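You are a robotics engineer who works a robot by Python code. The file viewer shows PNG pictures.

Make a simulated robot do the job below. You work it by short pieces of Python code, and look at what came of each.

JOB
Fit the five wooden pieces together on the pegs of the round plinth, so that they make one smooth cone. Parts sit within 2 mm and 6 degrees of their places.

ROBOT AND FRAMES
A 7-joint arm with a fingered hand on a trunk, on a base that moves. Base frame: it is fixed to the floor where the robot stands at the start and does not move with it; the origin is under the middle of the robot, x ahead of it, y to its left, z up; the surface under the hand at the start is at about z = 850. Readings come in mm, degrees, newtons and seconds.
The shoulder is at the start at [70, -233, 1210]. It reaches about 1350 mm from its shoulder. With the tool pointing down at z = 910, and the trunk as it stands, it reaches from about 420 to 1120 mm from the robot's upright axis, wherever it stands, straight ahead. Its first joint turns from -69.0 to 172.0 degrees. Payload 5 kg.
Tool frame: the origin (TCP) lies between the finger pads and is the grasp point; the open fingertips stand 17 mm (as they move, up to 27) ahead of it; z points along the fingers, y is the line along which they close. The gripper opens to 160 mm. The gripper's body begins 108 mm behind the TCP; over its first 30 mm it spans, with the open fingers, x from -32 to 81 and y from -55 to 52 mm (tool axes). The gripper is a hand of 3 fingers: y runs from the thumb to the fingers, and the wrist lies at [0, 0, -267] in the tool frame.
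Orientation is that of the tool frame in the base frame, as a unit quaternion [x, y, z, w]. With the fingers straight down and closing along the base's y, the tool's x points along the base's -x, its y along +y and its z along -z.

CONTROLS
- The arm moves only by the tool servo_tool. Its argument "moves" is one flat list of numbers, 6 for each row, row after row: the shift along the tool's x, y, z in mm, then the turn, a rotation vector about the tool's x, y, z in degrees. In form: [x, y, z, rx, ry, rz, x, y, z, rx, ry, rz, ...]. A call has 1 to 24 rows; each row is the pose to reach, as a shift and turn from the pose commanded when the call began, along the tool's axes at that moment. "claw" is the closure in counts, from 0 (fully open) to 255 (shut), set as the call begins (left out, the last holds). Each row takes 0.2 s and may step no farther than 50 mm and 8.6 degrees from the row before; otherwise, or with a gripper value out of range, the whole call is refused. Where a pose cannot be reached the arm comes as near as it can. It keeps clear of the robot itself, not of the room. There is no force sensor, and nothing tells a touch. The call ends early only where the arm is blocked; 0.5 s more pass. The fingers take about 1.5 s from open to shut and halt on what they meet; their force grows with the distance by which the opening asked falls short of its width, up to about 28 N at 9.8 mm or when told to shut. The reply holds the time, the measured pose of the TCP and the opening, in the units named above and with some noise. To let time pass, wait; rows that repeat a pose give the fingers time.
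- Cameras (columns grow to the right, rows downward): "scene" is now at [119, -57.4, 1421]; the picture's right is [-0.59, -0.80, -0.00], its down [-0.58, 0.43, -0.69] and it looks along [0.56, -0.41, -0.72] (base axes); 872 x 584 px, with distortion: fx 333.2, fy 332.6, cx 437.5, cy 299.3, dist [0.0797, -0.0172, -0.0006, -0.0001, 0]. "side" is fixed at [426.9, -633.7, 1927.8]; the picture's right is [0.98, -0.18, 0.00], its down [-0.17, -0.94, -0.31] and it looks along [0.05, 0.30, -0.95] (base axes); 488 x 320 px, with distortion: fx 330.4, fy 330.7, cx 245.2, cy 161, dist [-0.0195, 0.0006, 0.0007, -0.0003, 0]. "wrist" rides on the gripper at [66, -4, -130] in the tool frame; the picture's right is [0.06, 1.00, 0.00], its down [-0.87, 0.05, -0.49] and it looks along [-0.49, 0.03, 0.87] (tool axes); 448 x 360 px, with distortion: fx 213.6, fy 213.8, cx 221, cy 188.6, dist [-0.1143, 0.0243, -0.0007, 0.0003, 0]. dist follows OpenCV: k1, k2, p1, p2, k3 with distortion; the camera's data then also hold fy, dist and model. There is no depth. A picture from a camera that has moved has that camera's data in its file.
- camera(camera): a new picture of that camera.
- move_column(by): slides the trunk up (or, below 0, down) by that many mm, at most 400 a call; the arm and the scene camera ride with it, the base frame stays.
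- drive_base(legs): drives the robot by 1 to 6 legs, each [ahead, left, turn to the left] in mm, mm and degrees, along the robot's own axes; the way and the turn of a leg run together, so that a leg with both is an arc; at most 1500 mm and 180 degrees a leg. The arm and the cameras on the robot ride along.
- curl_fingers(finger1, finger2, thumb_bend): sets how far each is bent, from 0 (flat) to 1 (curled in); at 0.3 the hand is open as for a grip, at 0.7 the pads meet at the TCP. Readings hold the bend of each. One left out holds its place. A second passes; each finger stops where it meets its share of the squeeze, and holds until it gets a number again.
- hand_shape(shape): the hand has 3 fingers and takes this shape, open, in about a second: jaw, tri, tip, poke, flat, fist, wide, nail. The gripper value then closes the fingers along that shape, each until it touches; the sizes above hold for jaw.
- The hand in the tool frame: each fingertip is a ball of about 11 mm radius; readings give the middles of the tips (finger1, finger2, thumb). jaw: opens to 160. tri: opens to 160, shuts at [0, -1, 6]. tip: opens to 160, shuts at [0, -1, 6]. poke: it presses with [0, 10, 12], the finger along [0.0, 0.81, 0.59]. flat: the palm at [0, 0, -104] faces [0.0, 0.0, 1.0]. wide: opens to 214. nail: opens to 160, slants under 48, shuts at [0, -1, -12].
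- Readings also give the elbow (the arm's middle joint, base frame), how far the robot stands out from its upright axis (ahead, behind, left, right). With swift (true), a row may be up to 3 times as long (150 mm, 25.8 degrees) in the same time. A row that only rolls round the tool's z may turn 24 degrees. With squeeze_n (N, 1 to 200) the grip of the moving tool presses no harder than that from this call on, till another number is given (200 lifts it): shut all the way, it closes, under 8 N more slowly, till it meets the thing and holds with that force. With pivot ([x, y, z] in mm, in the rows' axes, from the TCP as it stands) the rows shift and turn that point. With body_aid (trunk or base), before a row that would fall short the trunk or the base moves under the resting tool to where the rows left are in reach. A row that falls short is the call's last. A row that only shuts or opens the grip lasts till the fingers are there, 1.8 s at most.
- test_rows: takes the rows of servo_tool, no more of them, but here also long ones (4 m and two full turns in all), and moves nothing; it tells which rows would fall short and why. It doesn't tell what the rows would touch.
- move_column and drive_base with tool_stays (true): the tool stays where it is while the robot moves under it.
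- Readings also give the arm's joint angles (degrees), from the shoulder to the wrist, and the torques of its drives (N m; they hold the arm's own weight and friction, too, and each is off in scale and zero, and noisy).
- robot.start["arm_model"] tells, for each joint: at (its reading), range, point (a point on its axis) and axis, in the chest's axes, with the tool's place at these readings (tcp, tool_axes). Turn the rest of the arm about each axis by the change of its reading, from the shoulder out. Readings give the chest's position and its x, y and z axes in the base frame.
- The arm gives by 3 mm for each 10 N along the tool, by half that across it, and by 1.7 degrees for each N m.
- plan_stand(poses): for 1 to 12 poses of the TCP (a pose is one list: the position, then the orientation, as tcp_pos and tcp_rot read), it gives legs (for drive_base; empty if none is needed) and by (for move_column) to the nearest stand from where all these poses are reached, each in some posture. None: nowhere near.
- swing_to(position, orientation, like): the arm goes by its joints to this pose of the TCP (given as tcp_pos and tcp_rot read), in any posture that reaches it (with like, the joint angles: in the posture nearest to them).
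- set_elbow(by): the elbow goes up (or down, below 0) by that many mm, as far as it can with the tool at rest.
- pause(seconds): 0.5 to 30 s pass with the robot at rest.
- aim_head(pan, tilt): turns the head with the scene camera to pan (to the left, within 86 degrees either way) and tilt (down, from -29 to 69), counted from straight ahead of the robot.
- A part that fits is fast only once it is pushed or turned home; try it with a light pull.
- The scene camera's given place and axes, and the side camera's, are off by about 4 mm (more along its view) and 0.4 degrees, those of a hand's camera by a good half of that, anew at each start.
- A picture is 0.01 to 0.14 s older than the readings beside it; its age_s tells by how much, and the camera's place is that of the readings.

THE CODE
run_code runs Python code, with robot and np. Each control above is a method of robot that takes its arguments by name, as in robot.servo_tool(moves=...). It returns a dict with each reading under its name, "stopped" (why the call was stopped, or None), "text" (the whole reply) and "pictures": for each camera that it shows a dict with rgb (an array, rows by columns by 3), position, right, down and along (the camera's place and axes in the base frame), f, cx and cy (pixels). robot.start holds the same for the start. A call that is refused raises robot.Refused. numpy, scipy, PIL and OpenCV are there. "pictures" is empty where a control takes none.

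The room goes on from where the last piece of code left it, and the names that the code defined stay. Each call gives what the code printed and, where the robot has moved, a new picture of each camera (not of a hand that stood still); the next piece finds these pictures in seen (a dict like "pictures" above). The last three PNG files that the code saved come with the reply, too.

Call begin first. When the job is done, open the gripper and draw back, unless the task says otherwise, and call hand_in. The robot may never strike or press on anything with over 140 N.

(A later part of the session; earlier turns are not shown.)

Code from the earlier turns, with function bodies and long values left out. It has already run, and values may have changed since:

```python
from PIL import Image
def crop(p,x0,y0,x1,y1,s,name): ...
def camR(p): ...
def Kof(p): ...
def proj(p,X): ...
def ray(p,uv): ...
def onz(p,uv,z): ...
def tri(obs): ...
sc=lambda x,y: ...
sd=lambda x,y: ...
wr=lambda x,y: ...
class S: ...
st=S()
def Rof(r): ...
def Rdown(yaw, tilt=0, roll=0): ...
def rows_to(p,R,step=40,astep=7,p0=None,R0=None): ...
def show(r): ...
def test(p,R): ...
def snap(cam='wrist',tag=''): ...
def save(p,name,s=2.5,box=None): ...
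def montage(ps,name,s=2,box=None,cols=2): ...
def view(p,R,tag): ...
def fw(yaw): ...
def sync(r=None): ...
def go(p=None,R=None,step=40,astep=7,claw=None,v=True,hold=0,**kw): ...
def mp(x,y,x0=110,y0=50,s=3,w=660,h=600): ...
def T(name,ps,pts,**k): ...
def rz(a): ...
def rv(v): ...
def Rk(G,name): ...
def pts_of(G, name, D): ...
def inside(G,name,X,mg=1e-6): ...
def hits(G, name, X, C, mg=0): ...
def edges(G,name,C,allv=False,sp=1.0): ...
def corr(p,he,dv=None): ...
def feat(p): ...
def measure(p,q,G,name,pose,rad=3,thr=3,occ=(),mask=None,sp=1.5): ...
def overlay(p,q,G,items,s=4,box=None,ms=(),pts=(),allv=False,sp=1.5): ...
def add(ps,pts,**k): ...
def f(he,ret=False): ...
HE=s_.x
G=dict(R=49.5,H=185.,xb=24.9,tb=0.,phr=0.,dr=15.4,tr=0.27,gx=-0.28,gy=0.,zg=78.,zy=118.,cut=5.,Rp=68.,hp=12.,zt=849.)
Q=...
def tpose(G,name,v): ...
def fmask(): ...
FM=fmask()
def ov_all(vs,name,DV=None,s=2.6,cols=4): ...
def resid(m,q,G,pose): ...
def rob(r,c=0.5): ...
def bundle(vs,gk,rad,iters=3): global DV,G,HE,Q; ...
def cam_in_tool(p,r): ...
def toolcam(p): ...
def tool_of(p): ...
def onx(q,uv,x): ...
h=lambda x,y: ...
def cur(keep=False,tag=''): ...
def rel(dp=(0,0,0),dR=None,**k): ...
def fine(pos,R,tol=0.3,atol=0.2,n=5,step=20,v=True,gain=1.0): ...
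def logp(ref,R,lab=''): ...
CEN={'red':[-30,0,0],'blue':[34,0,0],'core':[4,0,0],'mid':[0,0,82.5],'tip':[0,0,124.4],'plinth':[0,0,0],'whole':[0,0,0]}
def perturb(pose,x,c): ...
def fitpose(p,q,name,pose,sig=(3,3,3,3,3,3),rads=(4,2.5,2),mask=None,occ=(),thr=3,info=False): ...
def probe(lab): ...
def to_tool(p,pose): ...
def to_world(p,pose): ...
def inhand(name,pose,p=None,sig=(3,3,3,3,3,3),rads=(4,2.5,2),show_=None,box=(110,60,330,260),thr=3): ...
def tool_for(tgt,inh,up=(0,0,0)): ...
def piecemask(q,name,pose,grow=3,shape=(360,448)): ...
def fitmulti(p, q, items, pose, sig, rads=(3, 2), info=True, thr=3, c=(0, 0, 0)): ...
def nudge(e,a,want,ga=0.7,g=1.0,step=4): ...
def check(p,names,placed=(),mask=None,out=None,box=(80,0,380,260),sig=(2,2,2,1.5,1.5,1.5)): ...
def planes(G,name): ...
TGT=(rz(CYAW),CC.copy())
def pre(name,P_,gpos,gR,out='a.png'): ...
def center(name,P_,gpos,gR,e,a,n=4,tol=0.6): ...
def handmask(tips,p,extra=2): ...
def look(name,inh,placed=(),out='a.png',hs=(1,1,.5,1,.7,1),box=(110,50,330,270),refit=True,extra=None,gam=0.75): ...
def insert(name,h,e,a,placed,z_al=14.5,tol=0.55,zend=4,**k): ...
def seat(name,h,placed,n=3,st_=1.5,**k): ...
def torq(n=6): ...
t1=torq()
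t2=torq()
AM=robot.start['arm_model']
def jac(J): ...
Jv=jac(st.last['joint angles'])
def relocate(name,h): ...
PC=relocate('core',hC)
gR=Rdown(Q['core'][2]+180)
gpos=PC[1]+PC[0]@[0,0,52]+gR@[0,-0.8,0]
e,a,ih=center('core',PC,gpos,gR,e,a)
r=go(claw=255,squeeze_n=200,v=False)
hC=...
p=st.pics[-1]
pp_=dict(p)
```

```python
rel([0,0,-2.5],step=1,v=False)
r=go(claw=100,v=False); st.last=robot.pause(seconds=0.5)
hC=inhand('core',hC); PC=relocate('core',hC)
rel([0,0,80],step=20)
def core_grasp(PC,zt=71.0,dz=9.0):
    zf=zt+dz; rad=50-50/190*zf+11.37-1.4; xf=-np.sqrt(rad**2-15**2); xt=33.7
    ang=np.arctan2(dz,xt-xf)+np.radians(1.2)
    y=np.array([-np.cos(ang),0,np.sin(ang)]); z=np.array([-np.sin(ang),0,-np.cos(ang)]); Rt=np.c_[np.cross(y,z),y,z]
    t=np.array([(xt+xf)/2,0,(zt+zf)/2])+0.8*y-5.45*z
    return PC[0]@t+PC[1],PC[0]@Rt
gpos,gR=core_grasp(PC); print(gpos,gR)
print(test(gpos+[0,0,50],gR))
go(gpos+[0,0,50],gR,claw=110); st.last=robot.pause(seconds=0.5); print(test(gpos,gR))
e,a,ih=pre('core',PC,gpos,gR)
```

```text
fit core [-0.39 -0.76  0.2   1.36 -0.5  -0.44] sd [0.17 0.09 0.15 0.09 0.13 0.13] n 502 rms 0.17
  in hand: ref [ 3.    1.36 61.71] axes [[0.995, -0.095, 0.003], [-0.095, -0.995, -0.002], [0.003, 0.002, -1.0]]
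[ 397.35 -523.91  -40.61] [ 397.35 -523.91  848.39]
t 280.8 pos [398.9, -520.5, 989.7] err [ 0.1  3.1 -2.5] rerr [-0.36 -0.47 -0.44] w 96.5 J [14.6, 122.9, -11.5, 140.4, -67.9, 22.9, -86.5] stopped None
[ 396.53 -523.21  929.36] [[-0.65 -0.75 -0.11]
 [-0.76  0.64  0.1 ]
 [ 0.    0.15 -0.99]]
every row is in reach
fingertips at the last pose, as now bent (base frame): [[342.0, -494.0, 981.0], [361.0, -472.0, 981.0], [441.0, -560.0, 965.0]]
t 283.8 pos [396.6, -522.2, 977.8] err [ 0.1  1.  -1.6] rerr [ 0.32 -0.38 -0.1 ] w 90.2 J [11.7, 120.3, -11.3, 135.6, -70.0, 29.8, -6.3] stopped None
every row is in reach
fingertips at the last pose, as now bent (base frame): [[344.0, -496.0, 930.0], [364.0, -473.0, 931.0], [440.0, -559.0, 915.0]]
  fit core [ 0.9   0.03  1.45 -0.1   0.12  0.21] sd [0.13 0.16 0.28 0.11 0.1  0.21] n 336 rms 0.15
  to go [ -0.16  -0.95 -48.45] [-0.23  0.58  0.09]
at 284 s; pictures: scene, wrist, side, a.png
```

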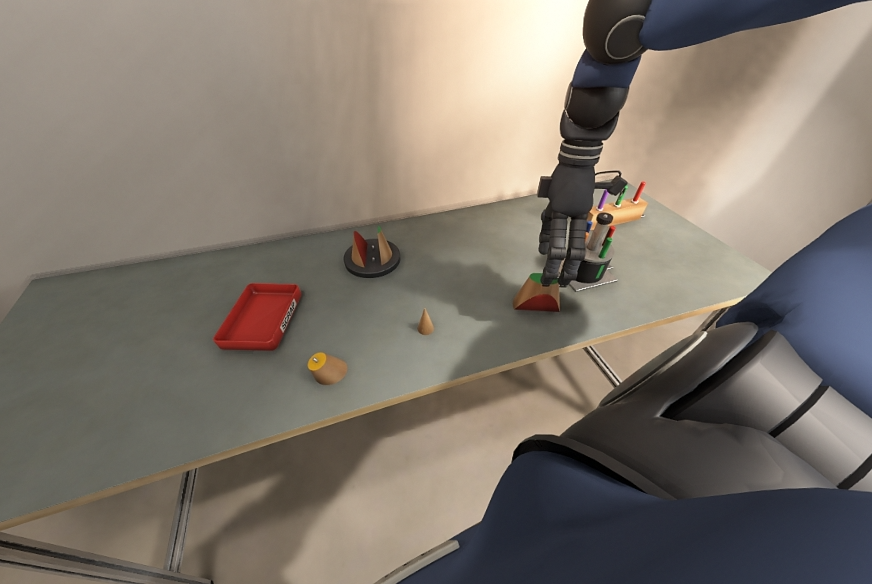

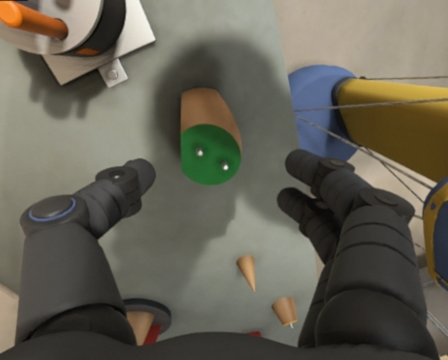

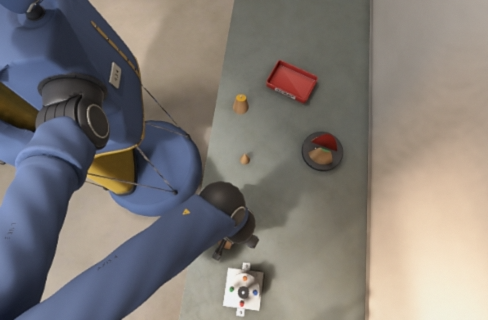

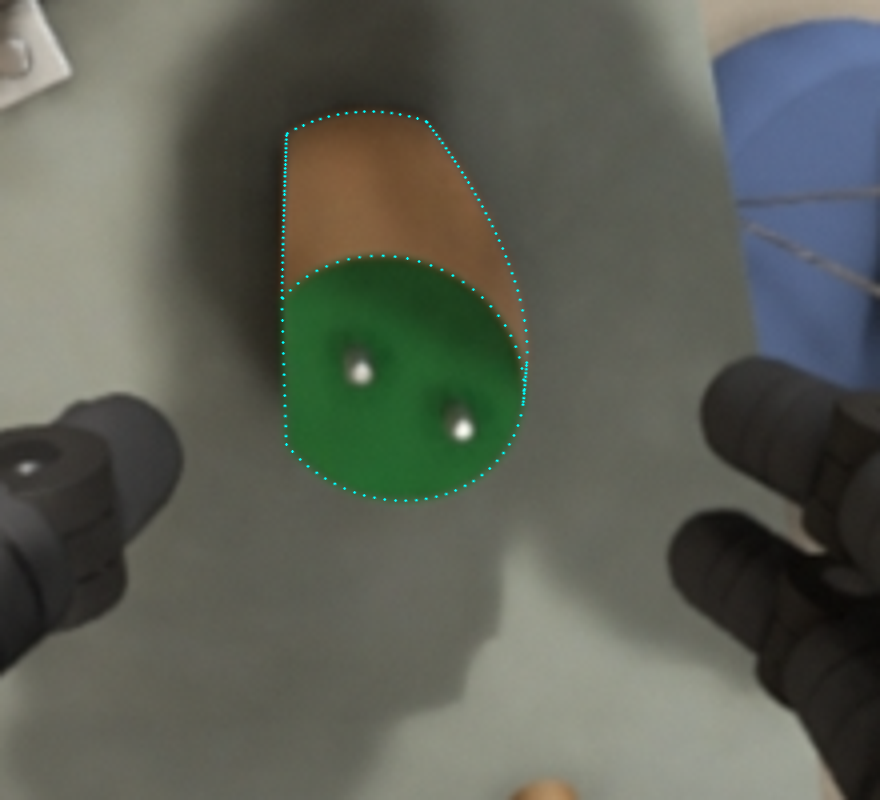

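```python
def center(name,P_,gpos,gR,e,a,n=5,tol=0.6,ztol=1.2):
    for i in range(n):
        g=1 if np.linalg.norm(e)>3 else 0.7
        rel(e*g,rv(a*0.6),step=12,v=False); st.last=robot.pause(seconds=0.5); e,a,ih=pre(name,P_,gpos,gR,out=None)
        if np.hypot(*e[:2])<tol and abs(e[2])<ztol: break
    return e,a,ih
def tips_in(h): return (np.array(st.last['fingertips'])-h[1])@h[0]
e,a,ih=center('core',PC,gpos+[0,0,-0.4],gR,e,a,ztol=0.6)
r=go(claw=160,v=False); print(r['grip_width'],tips_in(ih))
r=go(claw=255,squeeze_n=7,v=False); st.last=robot.pause(seconds=1); hC=inhand('core',ih); print(st.last['grip_width'],tips_in(hC))
r=go(claw=255,squeeze_n=20,v=False); st.last=robot.pause(seconds=1); hC=inhand('core',hC); print(st.last['grip_width'],tips_in(hC))
for i in range(2):
    rel([0,0,2.5],step=1,v=False); hC=inhand('core',hC,show_='a.png'); print(st.last['grip_width'],tips_in(hC),st.last['tcp_pos'])
```

```text
fit core [ 0.27  0.89  0.68 -0.06  0.14  0.22] sd [0.11 0.14 0.17 0.1  0.09 0.18] n 341 rms 0.14
  to go [-0.13  0.23  0.12] [0.04 0.2  0.57]
56.6 [[-41.58 -15.05  79.96]
 [-41.16  15.14  79.49]
 [ 38.83  -0.64  69.06]]
  fit core [ 0.05  0.16 -0.12  0.26  0.11 -0.19] sd [0.12 0.24 0.21 0.2  0.11 0.3 ] n 290 rms 0.11
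  in hand: ref [ -0.12 -16.45  78.78] axes [[-0.014, -0.989, -0.15], [-1.0, 0.013, 0.005], [-0.003, 0.15, -0.989]]
48.2 [[-34.2  -15.75  79.75]
 [-35.29  15.47  79.17]
 [ 36.39  -1.38  69.08]]
  fit core [-0.04  0.31 -0.15 -0.08 -0.03  0.09] sd [0.12 0.24 0.21 0.19 0.11 0.3 ] n 286 rms 0.10
  in hand: ref [ -0.16 -16.14  78.63] axes [[-0.012, -0.989, -0.149], [-1.0, 0.011, 0.004], [-0.003, 0.149, -0.989]]
47.3 [[-33.95 -14.52  79.01]
 [-33.88  14.48  78.62]
 [ 34.86  -0.93  70.82]]
  fit core [ 0.12  0.02  0.07 -0.01  0.07  0.07] sd [0.11 0.23 0.21 0.19 0.1  0.29] n 287 rms 0.09
  in hand: ref [ -0.04 -16.13  78.7 ] axes [[-0.011, -0.989, -0.149], [-1.0, 0.01, 0.006], [-0.004, 0.149, -0.989]]
47.3 [[-33.92 -14.55  79.05]
 [-33.88  14.45  78.7 ]
 [ 34.87  -0.87  70.89]] [397.0, -521.8, 932.9]
  fit core [ 0.01 -0.02 -0.02  0.01  0.01  0.06] sd [0.11 0.23 0.21 0.19 0.1  0.29] n 287 rms 0.10
  in hand: ref [ -0.03 -16.15  78.68] axes [[-0.01, -0.989, -0.149], [-1.0, 0.009, 0.006], [-0.004, 0.149, -0.989]]
47.3 [[-33.92 -14.6   79.03]
 [-33.9   14.4   78.7 ]
 [ 34.86  -0.85  70.86]] [396.6, -522.8, 934.3]
at 294 s; pictures: scene, wrist, side, a.png
```

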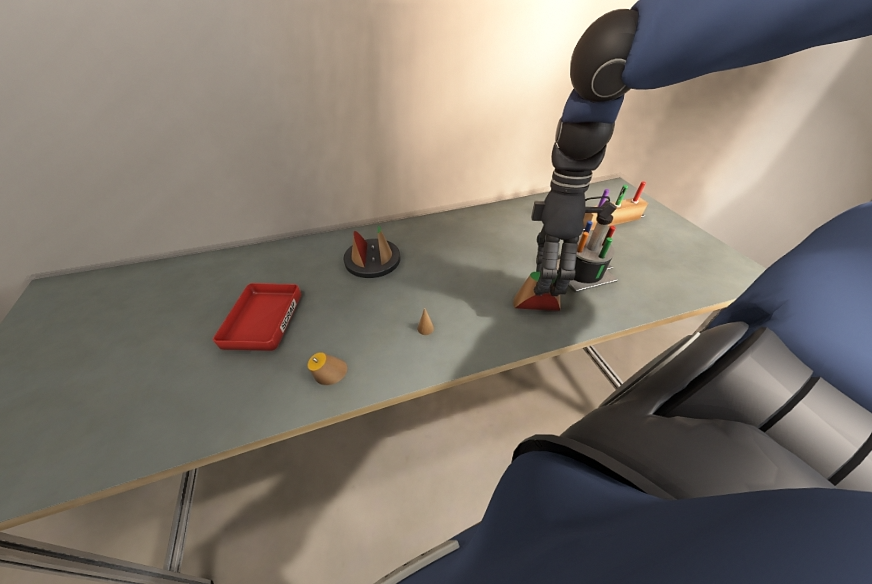

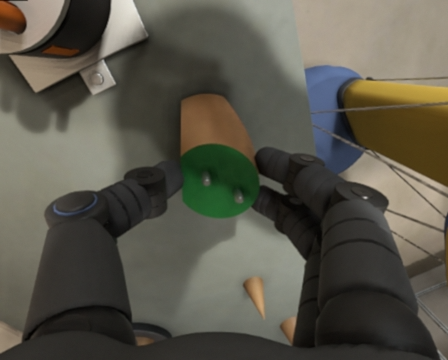

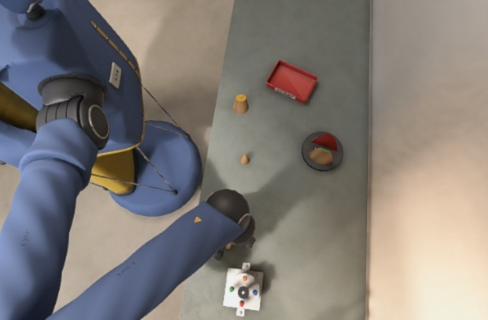

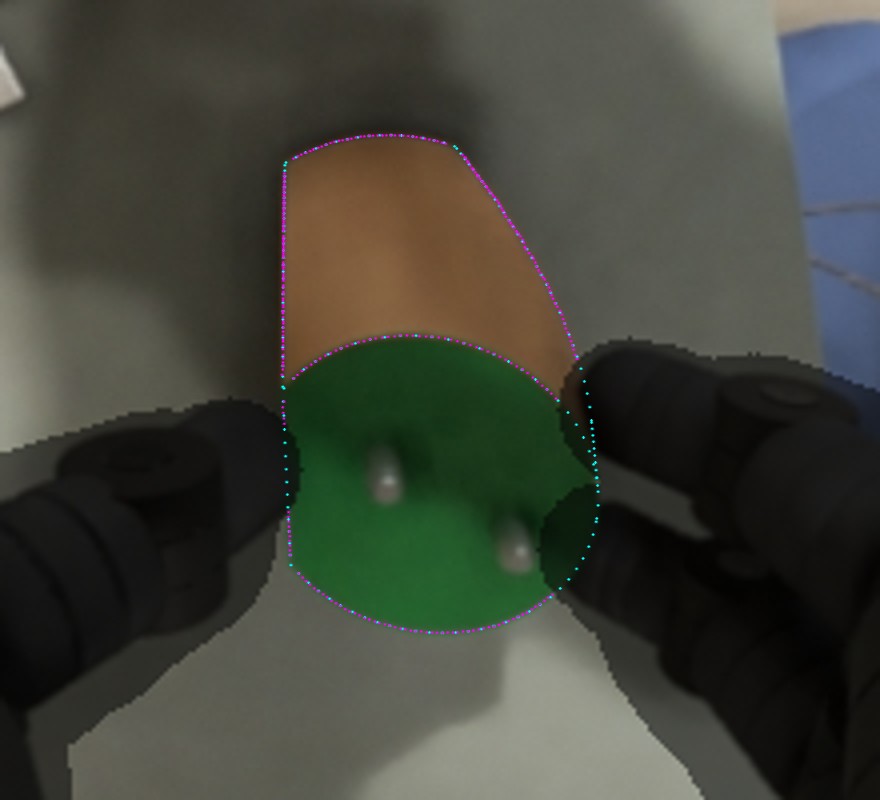

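```python
rel([0,0,15],step=5); st.last=robot.pause(seconds=2); hC=inhand('core',hC)
pos,R=tool_for(TGT,hC,(0,0,0)); print(pos)
via=np.array([610,-400,st.cp[2]]); print(test(via,R))
go(via,R,step=15,astep=4); hC=inhand('core',hC)
go([via[0],via[1],pos[2]+100],R,step=15); hC=inhand('core',hC); print(test(pos+[0,0,100],R))
go(pos+[0,0,95]+TGT[0]@[-5,0,0],R,step=15); st.last=robot.pause(seconds=0.5); print(test(pos,R))
BOTH=[('red',None),('blue',None)]
hC,e,a=look('core',hC,BOTH,hs=(1,1,1,1,1,1),box=(110,30,330,250))
```

```text
t 295.1 pos [395.8, -522.9, 949.6] err [-0.6  1.3 -1.3] rerr [-0.07 -0.44 -0.37] w 47.2 J [9.8, 118.4, -12.3, 135.9, -69.6, 26.4, -5.6] stopped None
  fit core [ 0.02 -0.05  0.02  0.05  0.    0.01] sd [0.11 0.23 0.21 0.19 0.1  0.29] n 287 rms 0.10
  in hand: ref [ -0.01 -16.2   78.7 ] axes [[-0.01, -0.989, -0.15], [-1.0, 0.009, 0.006], [-0.004, 0.15, -0.989]]
[ 753.14 -307.97  944.87]
every row is in reach
fingertips at the last pose, as now bent (base frame): [[616.0, -363.0, 950.0], [641.0, -379.0, 951.0], [592.0, -429.0, 941.0]]
t 301.7 pos [610.3, -398.2, 951.4] err [0.3 1.8 0.5] rerr [-0.07 -0.42 -0.1 ] w 47.0 J [-26.2, 126.1, 22.1, 126.2, -54.1, 19.4, 91.9] stopped None
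  fit core [-0.1   0.04  0.04 -0.01 -0.13 -0.04] sd [0.12 0.23 0.21 0.18 0.11 0.29] n 286 rms 0.11
  in hand: ref [ -0.11 -16.16  78.73] axes [[-0.01, -0.989, -0.15], [-1.0, 0.01, 0.004], [-0.002, 0.15, -0.989]]
t 303.7 pos [610.0, -399.2, 1044.6] err [ 0.   0.8 -0.3] rerr [-0.04 -0.31 -0.09] w 47.0 J [-18.1, 128.1, 23.5, 124.1, -58.7, 28.9, 91.2] stopped None
  fit core [-0.07 -0.03  0.1   0.03 -0.06  0.12] sd [0.12 0.23 0.21 0.19 0.11 0.29] n 287 rms 0.12
  in hand: ref [ -0.18 -16.18  78.84] axes [[-0.008, -0.989, -0.15], [-1.0, 0.008, 0.003], [-0.002, 0.15, -0.989]]
every row is in reach
fingertips at the last pose, as now bent (base frame): [[759.0, -271.0, 1045.0], [784.0, -288.0, 1045.0], [735.0, -337.0, 1036.0]]
t 306.6 pos [757.2, -303.7, 1041.6] err [1.4 0.  1.7] rerr [-0.2  -0.03 -0.08] w 47.0 J [-38.5, 139.2, 39.7, 108.2, -57.5, 29.9, 94.4] stopped None
every row is in reach
fingertips at the last pose, as now bent (base frame): [[760.0, -271.0, 945.0], [785.0, -288.0, 945.0], [736.0, -336.0, 936.0]]
  fit core [ 0.27  0.09 -0.09 -0.12  0.19 -0.18] sd [0.12 0.22 0.21 0.18 0.11 0.28] n 280 rms 0.15
  base fit [-0.73 -1.56  0.3  -0.05  0.03  0.  ] sd [0.18 0.16 0.55 0.13 0.14 0.12] n [161, 2, 66] rms 0.14
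  OFFSET (cone frame) [-5.58  1.16 95.08] rot [ 0.3   0.19 -0.  ]  hand ref [  0.09 -16.09  78.75]
at 307 s; pictures: scene, wrist, side, a.png
```

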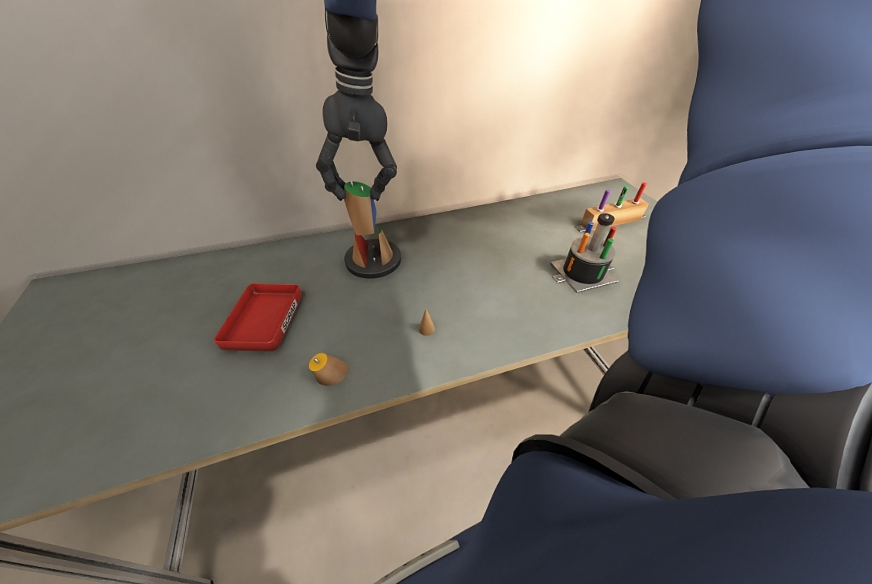

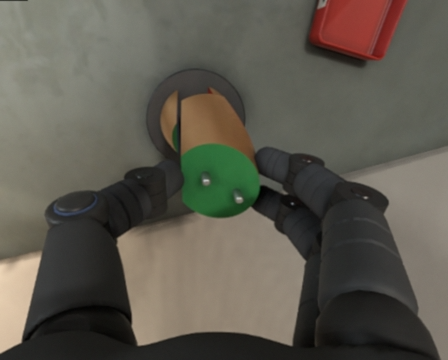

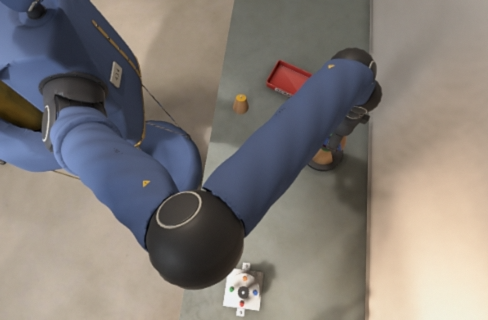

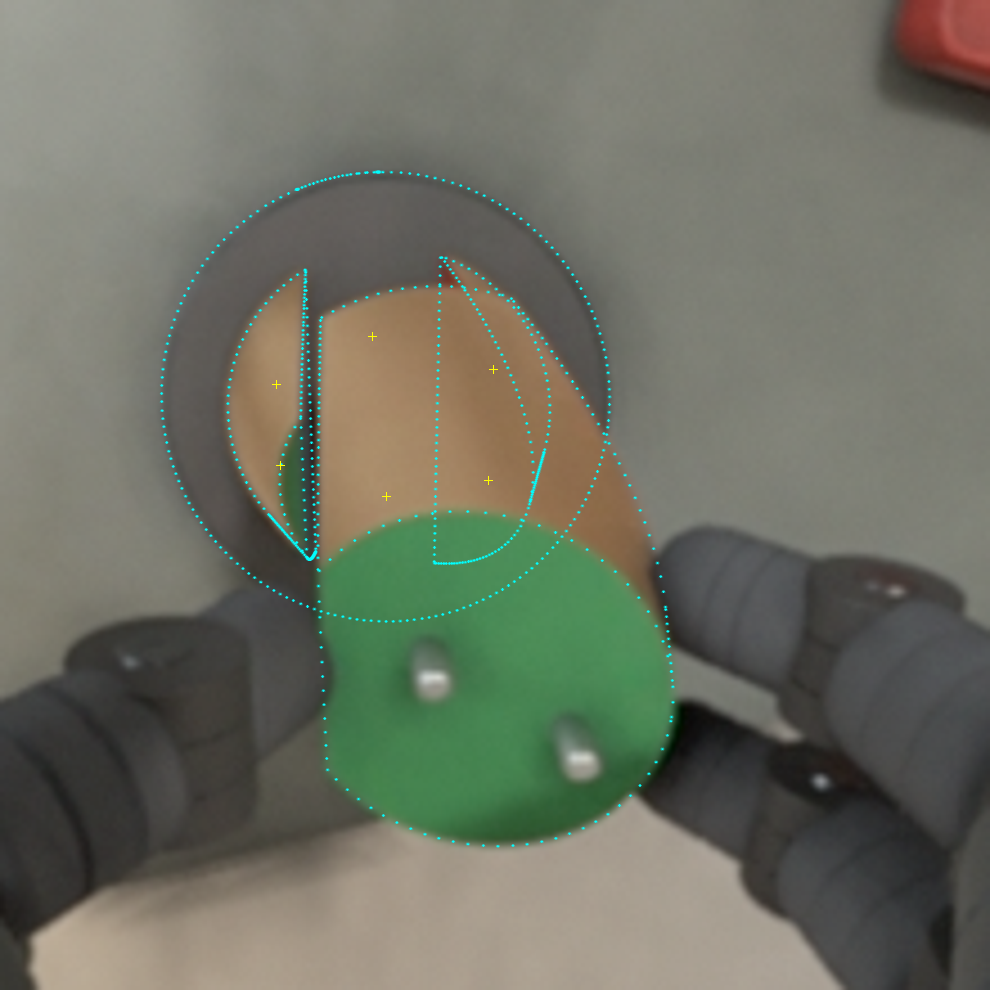

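```python
LK=dict(hs=(1,1,1,1,1,1),box=(110,30,330,250))
def nudge(e,a,want,ga=0.7,g=1.0,step=4):
    d=TGT[0]@((np.array(want,float)-e)*[g,g,1]); dR=rv(-ga*(TGT[0]@a))
    arm=st.arm; rel(d+dR@arm-arm,dR,step=step,v=False); st.last=robot.pause(seconds=0.5)
st.arm=np.array([0,0,80.])
for w in [[-5,0,62],[-4,0,38],[-2,0,23]]:
    nudge(e,a,w,g=0.8,ga=0.5,step=6); hC,e,a=look('core',hC,BOTH,**LK)
```

```text
fit core [ 0.05  0.13 -0.22 -0.1   0.01 -0.19] sd [0.12 0.22 0.21 0.18 0.11 0.28] n 279 rms 0.16
  base fit [-0.04  0.27  0.3  -0.01  0.01 -0.  ] sd [0.18 0.15 0.5  0.12 0.13 0.12] n [148, 0, 87] rms 0.12
  OFFSET (cone frame) [-5.63 -0.1  62.53] rot [0.38 0.38 0.13]  hand ref [  0.15 -15.96  78.52]
  fit core [-0.03 -0.    0.05  0.02  0.   -0.09] sd [0.14 0.25 0.22 0.2  0.12 0.29] n 257 rms 0.23
  base fit [ 0.33 -1.42 -0.2  -0.07  0.06 -0.01] sd [0.16 0.13 0.43 0.13 0.13 0.12] n [148, 0, 77] rms 0.15
  OFFSET (cone frame) [-3.97  0.39 38.37] rot [0.36 0.27 0.36]  hand ref [  0.11 -15.97  78.58]
  fit core [-0.02  0.03  0.05 -0.05 -0.05  0.24] sd [0.13 0.27 0.22 0.21 0.11 0.29] n 255 rms 0.19
  base fit [-0.21  0.58  0.31 -0.01  0.04  0.  ] sd [0.16 0.15 0.45 0.14 0.13 0.12] n [155, 1, 54] rms 0.13
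  OFFSET (cone frame) [-2.12 -0.22 23.92] rot [-0.29 -0.12 -0.49]  hand ref [  0.09 -15.94  78.63]
at 313 s; pictures: scene, wrist, side, a.png
```

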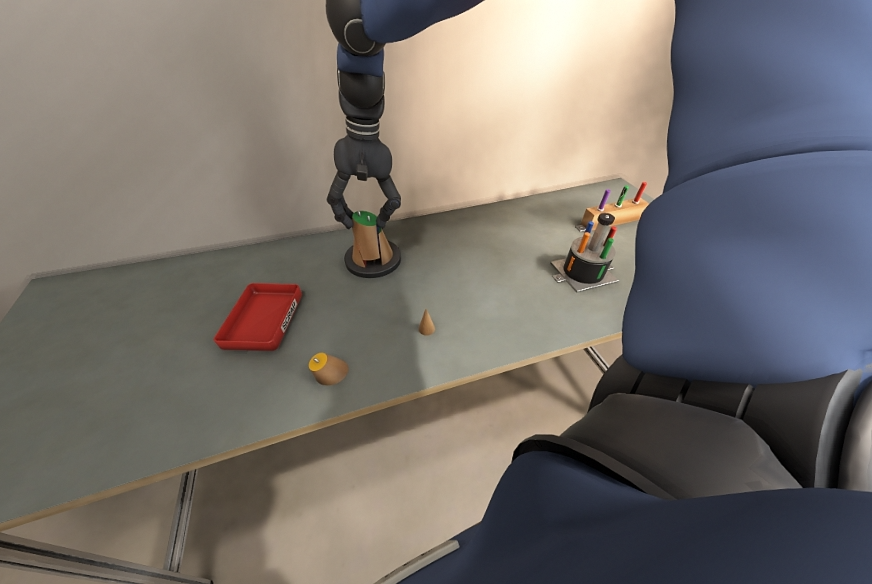

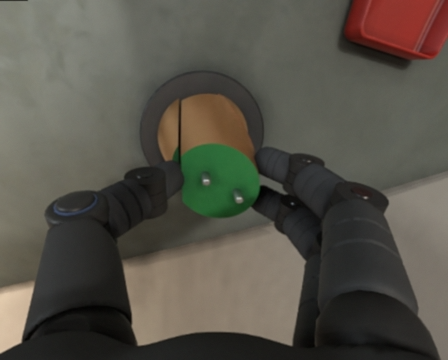

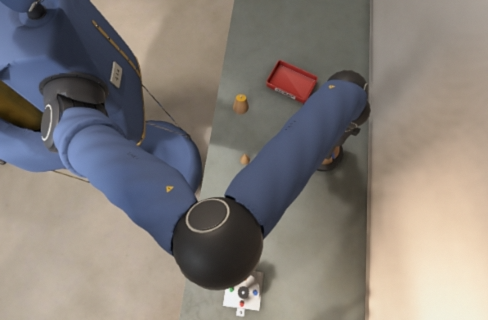

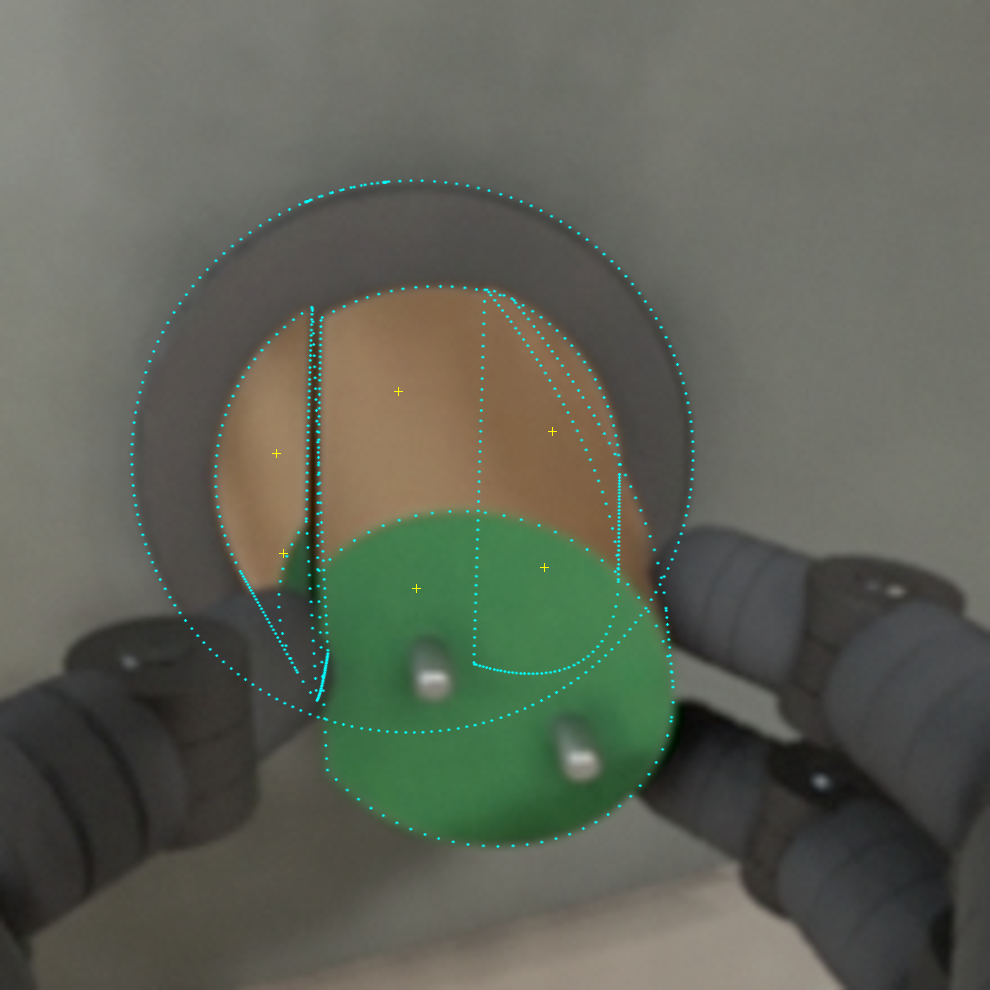

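```python
hC0=hC; LK['hs']=(.3,.3,.3,.3,.3,.3)
for w in [[-0.8,0,17],[-0.3,0,14.5]]:
    nudge(e,a,w,g=0.75,ga=0.4,step=3); hC,e,a=look('core',hC0,BOTH,**LK)
for i in range(4):
    if abs(e[0]+0.2)<0.5 and abs(e[1])<0.45 and abs(a[2])<0.5 and e[2]<14: break
    nudge(e,a,[-0.2,0,13.3],g=0.65,ga=0.4,step=2); hC,e,a=look('core',hC0,BOTH,**LK)
print(st.last['joint torques'],st.last['tcp_pos'],st.cp,tips_in(hC))
```

```text
fit core [-0.02  0.01  0.01  0.04 -0.01  0.11] sd [0.12 0.17 0.18 0.14 0.1  0.19] n 260 rms 0.20
  base fit [-1.3  -0.36 -0.06 -0.01  0.01  0.  ] sd [0.14 0.13 0.42 0.14 0.13 0.12] n [150, 16, 50] rms 0.17
  OFFSET (cone frame) [-1.52  0.04 17.27] rot [-0.23 -0.17 -0.56]  hand ref [  0.07 -15.93  78.64]
  fit core [-0.16  0.05  0.03 -0.13 -0.14  0.06] sd [0.12 0.18 0.18 0.15 0.1  0.22] n 243 rms 0.31
  base fit [ 0.4  -0.18  0.16 -0.04  0.04  0.  ] sd [0.14 0.12 0.41 0.14 0.13 0.12] n [143, 26, 50] rms 0.17
  OFFSET (cone frame) [-0.68  1.08 14.18] rot [ 0.31 -0.04  0.06]  hand ref [ -0.08 -15.89  78.65]
  fit core [-0.33 -0.25 -0.14 -0.05 -0.22 -0.49] sd [0.12 0.19 0.18 0.16 0.1  0.21] n 237 rms 0.30
  base fit [ 0.29 -0.52  0.32 -0.01  0.01  0.  ] sd [0.15 0.12 0.44 0.14 0.14 0.12] n [140, 26, 44] rms 0.16
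  OFFSET (cone frame) [-0.15  0.77 13.21] rot [ 0.42 -0.1   0.56]  hand ref [ -0.24 -16.19  78.49]
  fit core [-0.24  0.15  0.02 -0.24 -0.25  0.21] sd [0.12 0.17 0.18 0.15 0.1  0.21] n 251 rms 0.27
  base fit [-1.34 -0.72  0.93 -0.01  0.02  0.  ] sd [0.15 0.14 0.44 0.15 0.15 0.12] n [135, 16, 48] rms 0.22
  OFFSET (cone frame) [-1.09 -0.75 13.51] rot [ 0.14  0.31 -0.1 ]  hand ref [ -0.15 -15.78  78.65]
  fit core [-0.28  0.14  0.06 -0.21 -0.26  0.21] sd [0.12 0.17 0.18 0.15 0.1  0.21] n 243 rms 0.26
  base fit [-1.31 -0.86  1.02 -0.02  0.03  0.  ] sd [0.15 0.13 0.43 0.15 0.15 0.12] n [138, 19, 48] rms 0.22
  OFFSET (cone frame) [-0.88 -0.32 13.36] rot [ 0.14  0.28 -0.11]  hand ref [ -0.19 -15.8   78.69]
  fit core [-0.27  0.06  0.05 -0.13 -0.23  0.16] sd [0.12 0.2  0.19 0.16 0.1  0.25] n 212 rms 0.21
  base fit [-0.14  0.42  0.27  0.   -0.    0.  ] sd [0.14 0.13 0.43 0.14 0.14 0.12] n [139, 24, 46] rms 0.18
  OFFSET (cone frame) [ 0.28  0.05 12.54] rot [ 0.02  0.27 -0.08]  hand ref [ -0.18 -15.88  78.68]
[61.16, 17.71, 19.69, -7.34, 0.47, -0.13, -0.17] [752.7, -308.2, 957.9] [ 752.24 -308.43  956.13] [[-34.04 -14.42  78.87]
 [-34.05  14.58  78.4 ]
 [ 34.56  -0.03  69.5 ]]
at 319 s; pictures: scene, wrist, side, a.png
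```

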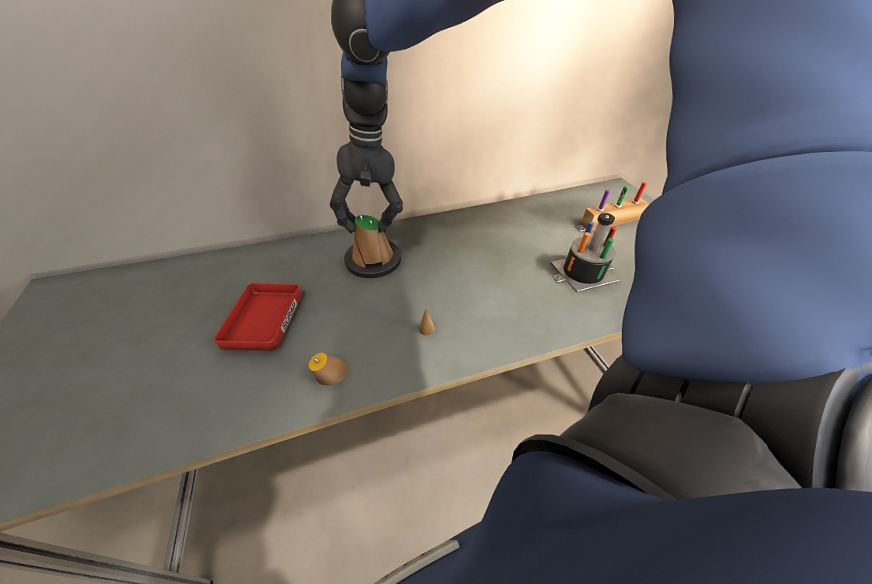

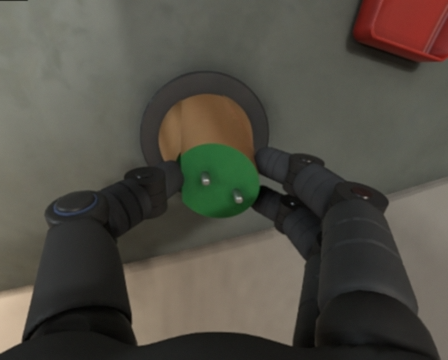

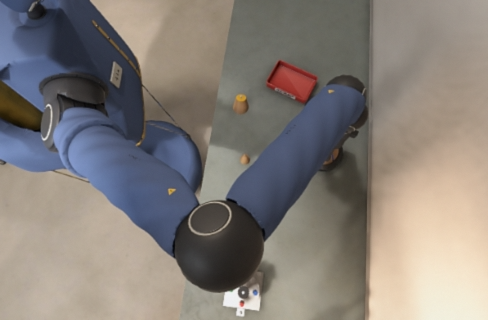

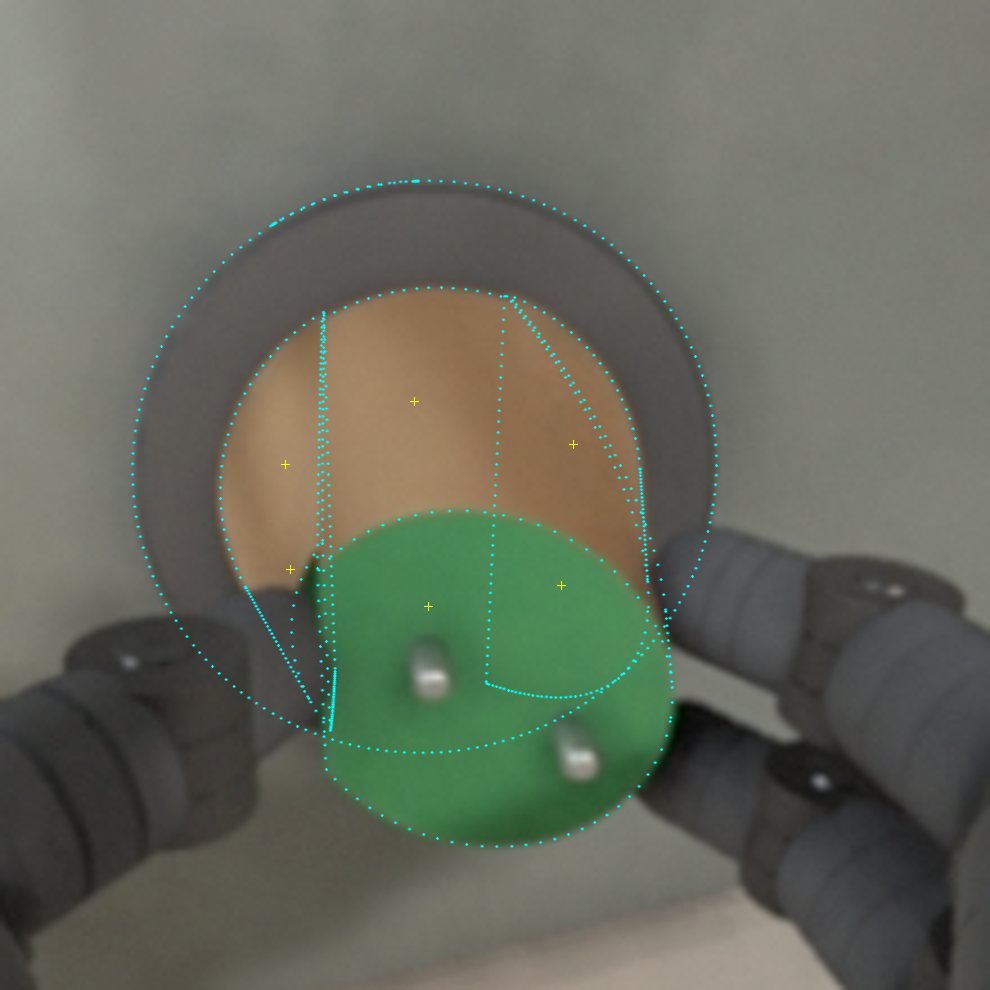

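```python
rel([0,0,-0.8],step=1,v=False); st.last=robot.pause(seconds=0.5); hC,e,a=look('core',hC0,BOTH,out=None,**LK); print(st.last['joint torques'],st.last['tcp_pos'],st.cp)
if abs(e[1])<0.9 and abs(e[0])<1:
    r=go(claw=165,v=False); st.last=robot.pause(seconds=1); print(st.last['grip_width'])
    p=snap(tag='drop'); M=handmask(st.last['fingertips'],p); q=corr(p,HE)
    base,ms=fitmulti(p,q,[('plinth',None,M&piecemask(q,'core',TGT,8))],TGT,(1,1,.7,.15,.15,.12))
    Image.fromarray(overlay(p,q,G,[('plinth',base),('core',base)],s=4.5,box=(110,30,330,250),sp=3)).save('a.png')
    s_=snap('scene'); save(s_,'b.png',8,(320,170,430,290))
```

```text
fit core [-0.17  0.1   0.07 -0.12 -0.17  0.18] sd [0.12 0.2  0.19 0.16 0.1  0.25] n 207 rms 0.20
  base fit [-1.47 -0.92  0.12 -0.   -0.01  0.  ] sd [0.14 0.13 0.44 0.14 0.14 0.12] n [141, 25, 45] rms 0.20
  OFFSET (cone frame) [ 0.35 -0.05 11.55] rot [-0.12  0.12 -0.11]  hand ref [ -0.08 -15.84  78.69]
[58.33, 16.37, 17.85, -7.12, 0.23, -0.08, -0.08] [753.5, -307.6, 957.3] [ 752.24 -308.43  955.33]
54.7
  base fit [-1.14 -0.92 -0.27 -0.01  0.01 -0.  ] sd [0.23 0.18 0.49 0.15 0.15 0.12] n [137] rms 0.12
at 322 s; pictures: scene, wrist, side, a.png, b.png
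```

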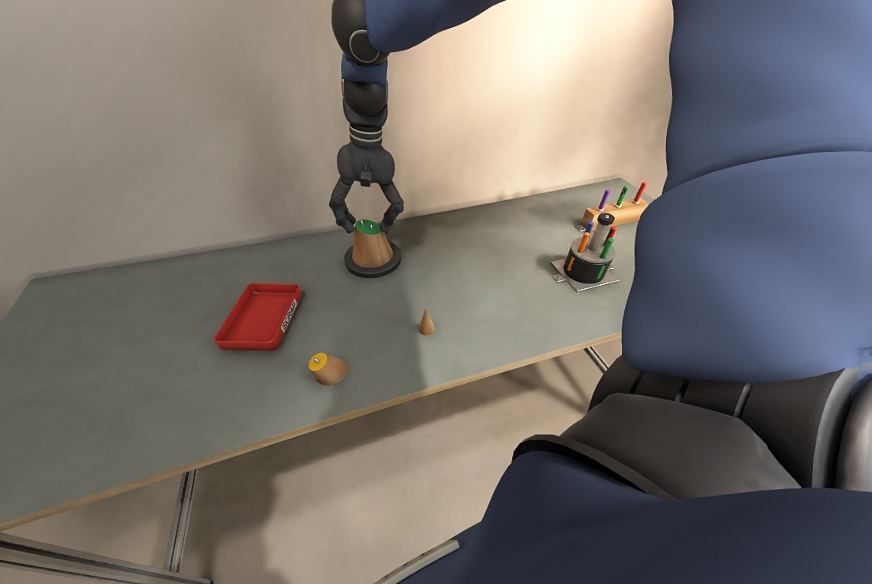

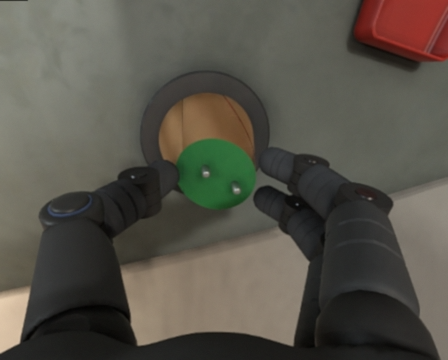

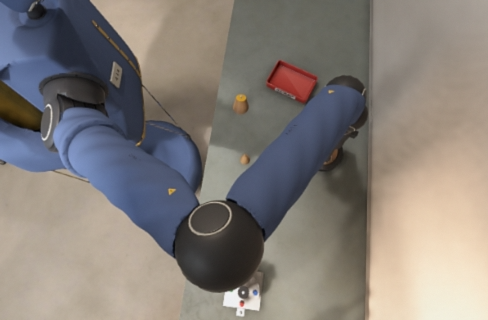

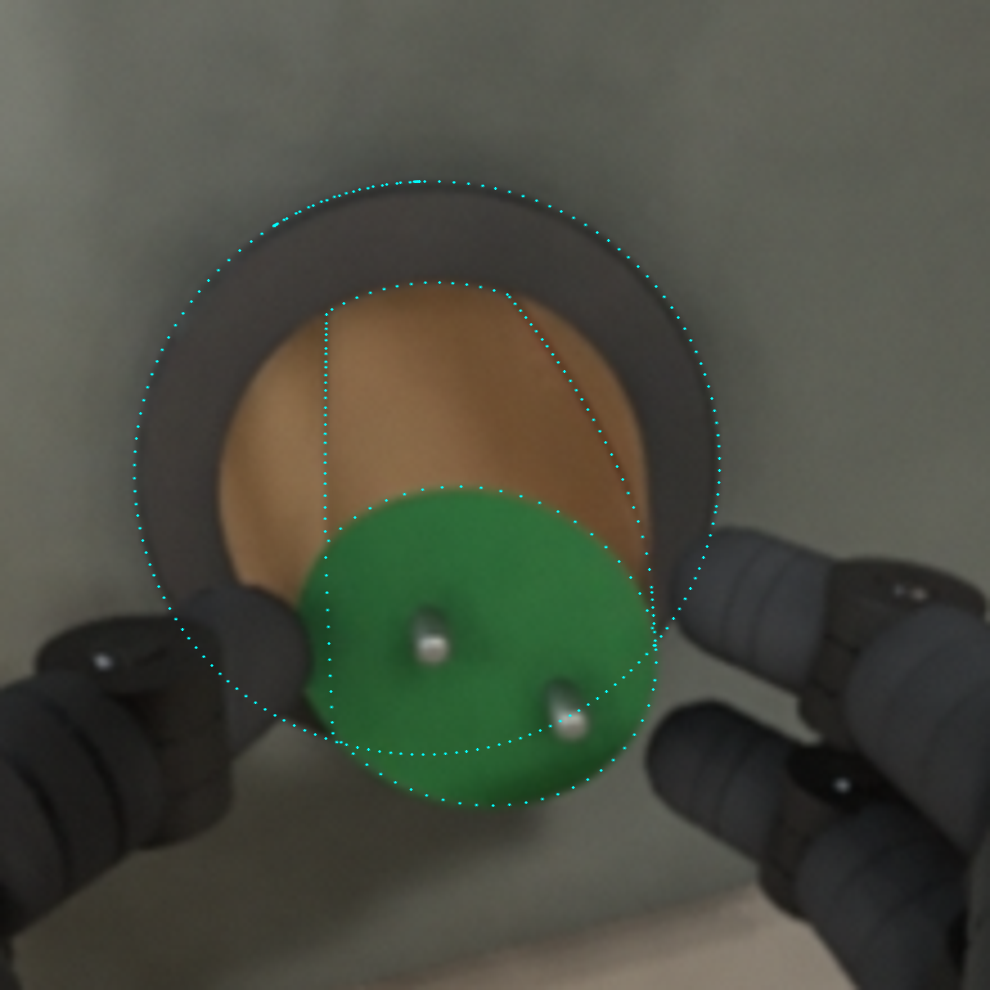

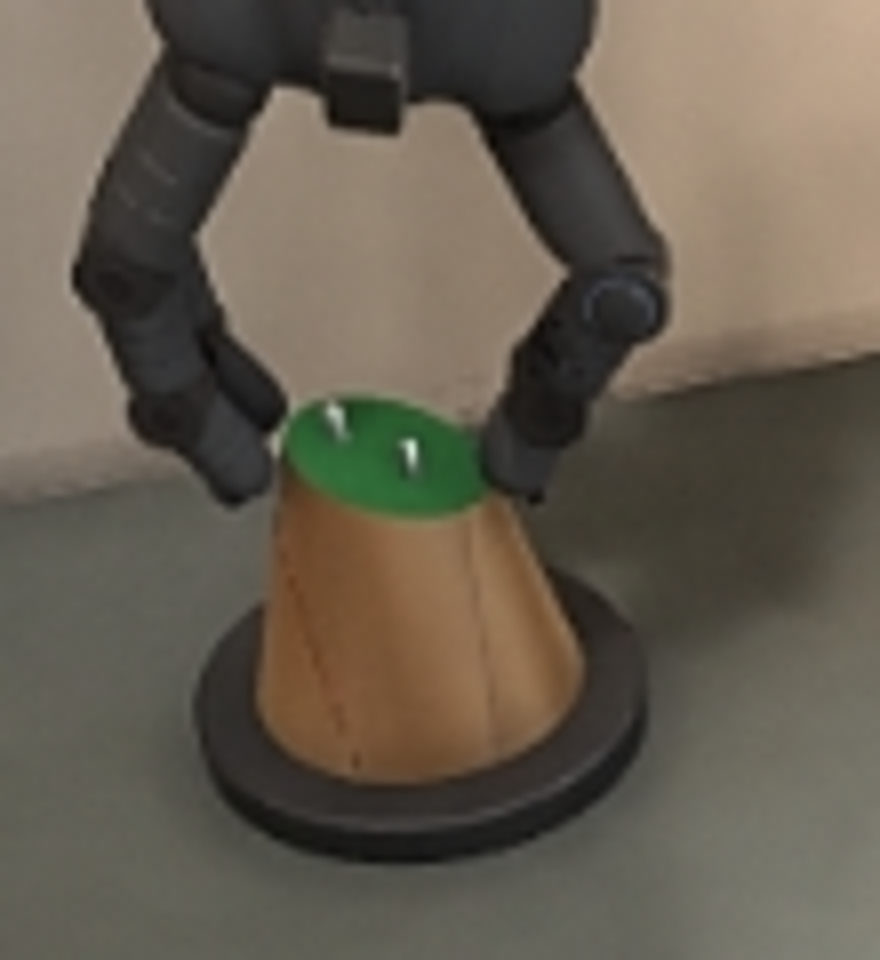

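```python
rel([0,0,10],step=5,v=False); go(claw=60,v=False); rel([0,0,50],step=20,v=False); go(claw=0,v=False)
go([750,-308,1020],Rdown(-32))
w1=view([770,-320,990],Rdown(-32,-42),'asm')
w2=view([765,-300,1000],Rdown(20,-35),'asm')
w3=view([753,-305,1000],Rdown(58,-15),'asm')
CEN['low']=[0,0,0]
_planes2=planes
def planes(G,name):
    if name=='low': pl=_planes2(G,'core'); return [pl[0],pl[3]]
    return _planes2(G,name)
ims=[];bases=[]
for p in (w1,w2,w3):
    q=corr(p,HE); base,ms=fitmulti(p,q,[('plinth',None,FM),('low',None,FM)],TGT,(1,1,.7,.15,.15,.15)); bases.append(base)
    c=proj(q,base[0]@[0,0,88]+base[1])[0].astype(int); box=(c[0]-70,c[1]-60,c[0]+70,c[1]+50); print(box)
    ims.append(overlay(p,q,G,[('low',base)],s=6,box=box,sp=2.5))
montage(ims,'a.png',1)
```

```text
t 327.2 pos [750.8, -307.9, 1022.0] err [0.8 0.1 2. ] rerr [ 0.05 -0.25 -0.16] w 160.1 J [-43.9, 141.6, 45.1, 105.9, -68.1, 29.2, 91.5] stopped None
t 328.8 pos [771.8, -318.8, 991.2] err [1.8 1.2 1.2] rerr [ 0.02 -0.24 -0.31] w 160.1 J [-45.9, 146.8, 43.8, 125.9, -73.0, -19.8, 116.2] stopped None
t 331.3 pos [766.0, -301.3, 1003.1] err [ 1.  -1.3  3.1] rerr [-0.15 -0.24 -0.26] w 160.1 J [-43.0, 123.0, 45.4, 125.0, -48.3, -6.9, 43.5] stopped None
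t 333.6 pos [754.5, -305.2, 1002.3] err [ 1.5 -0.2  2.3] rerr [ 0.45 -0.38 -0.07] w 160.1 J [-42.3, 132.1, 42.7, 111.2, -54.2, 24.3, 3.5] stopped None
  base fit [-0.77  0.68  0.96  0.13  0.19  0.06] sd [0.21 0.13 0.16 0.08 0.1  0.15] n [81, 226] rms 0.27
(np.int64(152), np.int64(57), np.int64(292), np.int64(167))
  base fit [ 0.34 -1.28  0.02  0.1   0.13  0.02] sd [0.18 0.09 0.18 0.08 0.09 0.15] n [107, 245] rms 0.24
(np.int64(146), np.int64(54), np.int64(286), np.int64(164))
  base fit [-0.31 -1.33  0.6  -0.11  0.19  0.  ] sd [0.09 0.11 0.23 0.09 0.08 0.15] n [134, 286] rms 0.18
(np.int64(147), np.int64(78), np.int64(287), np.int64(188))
at 334 s; pictures: scene, wrist, side, a.png
```

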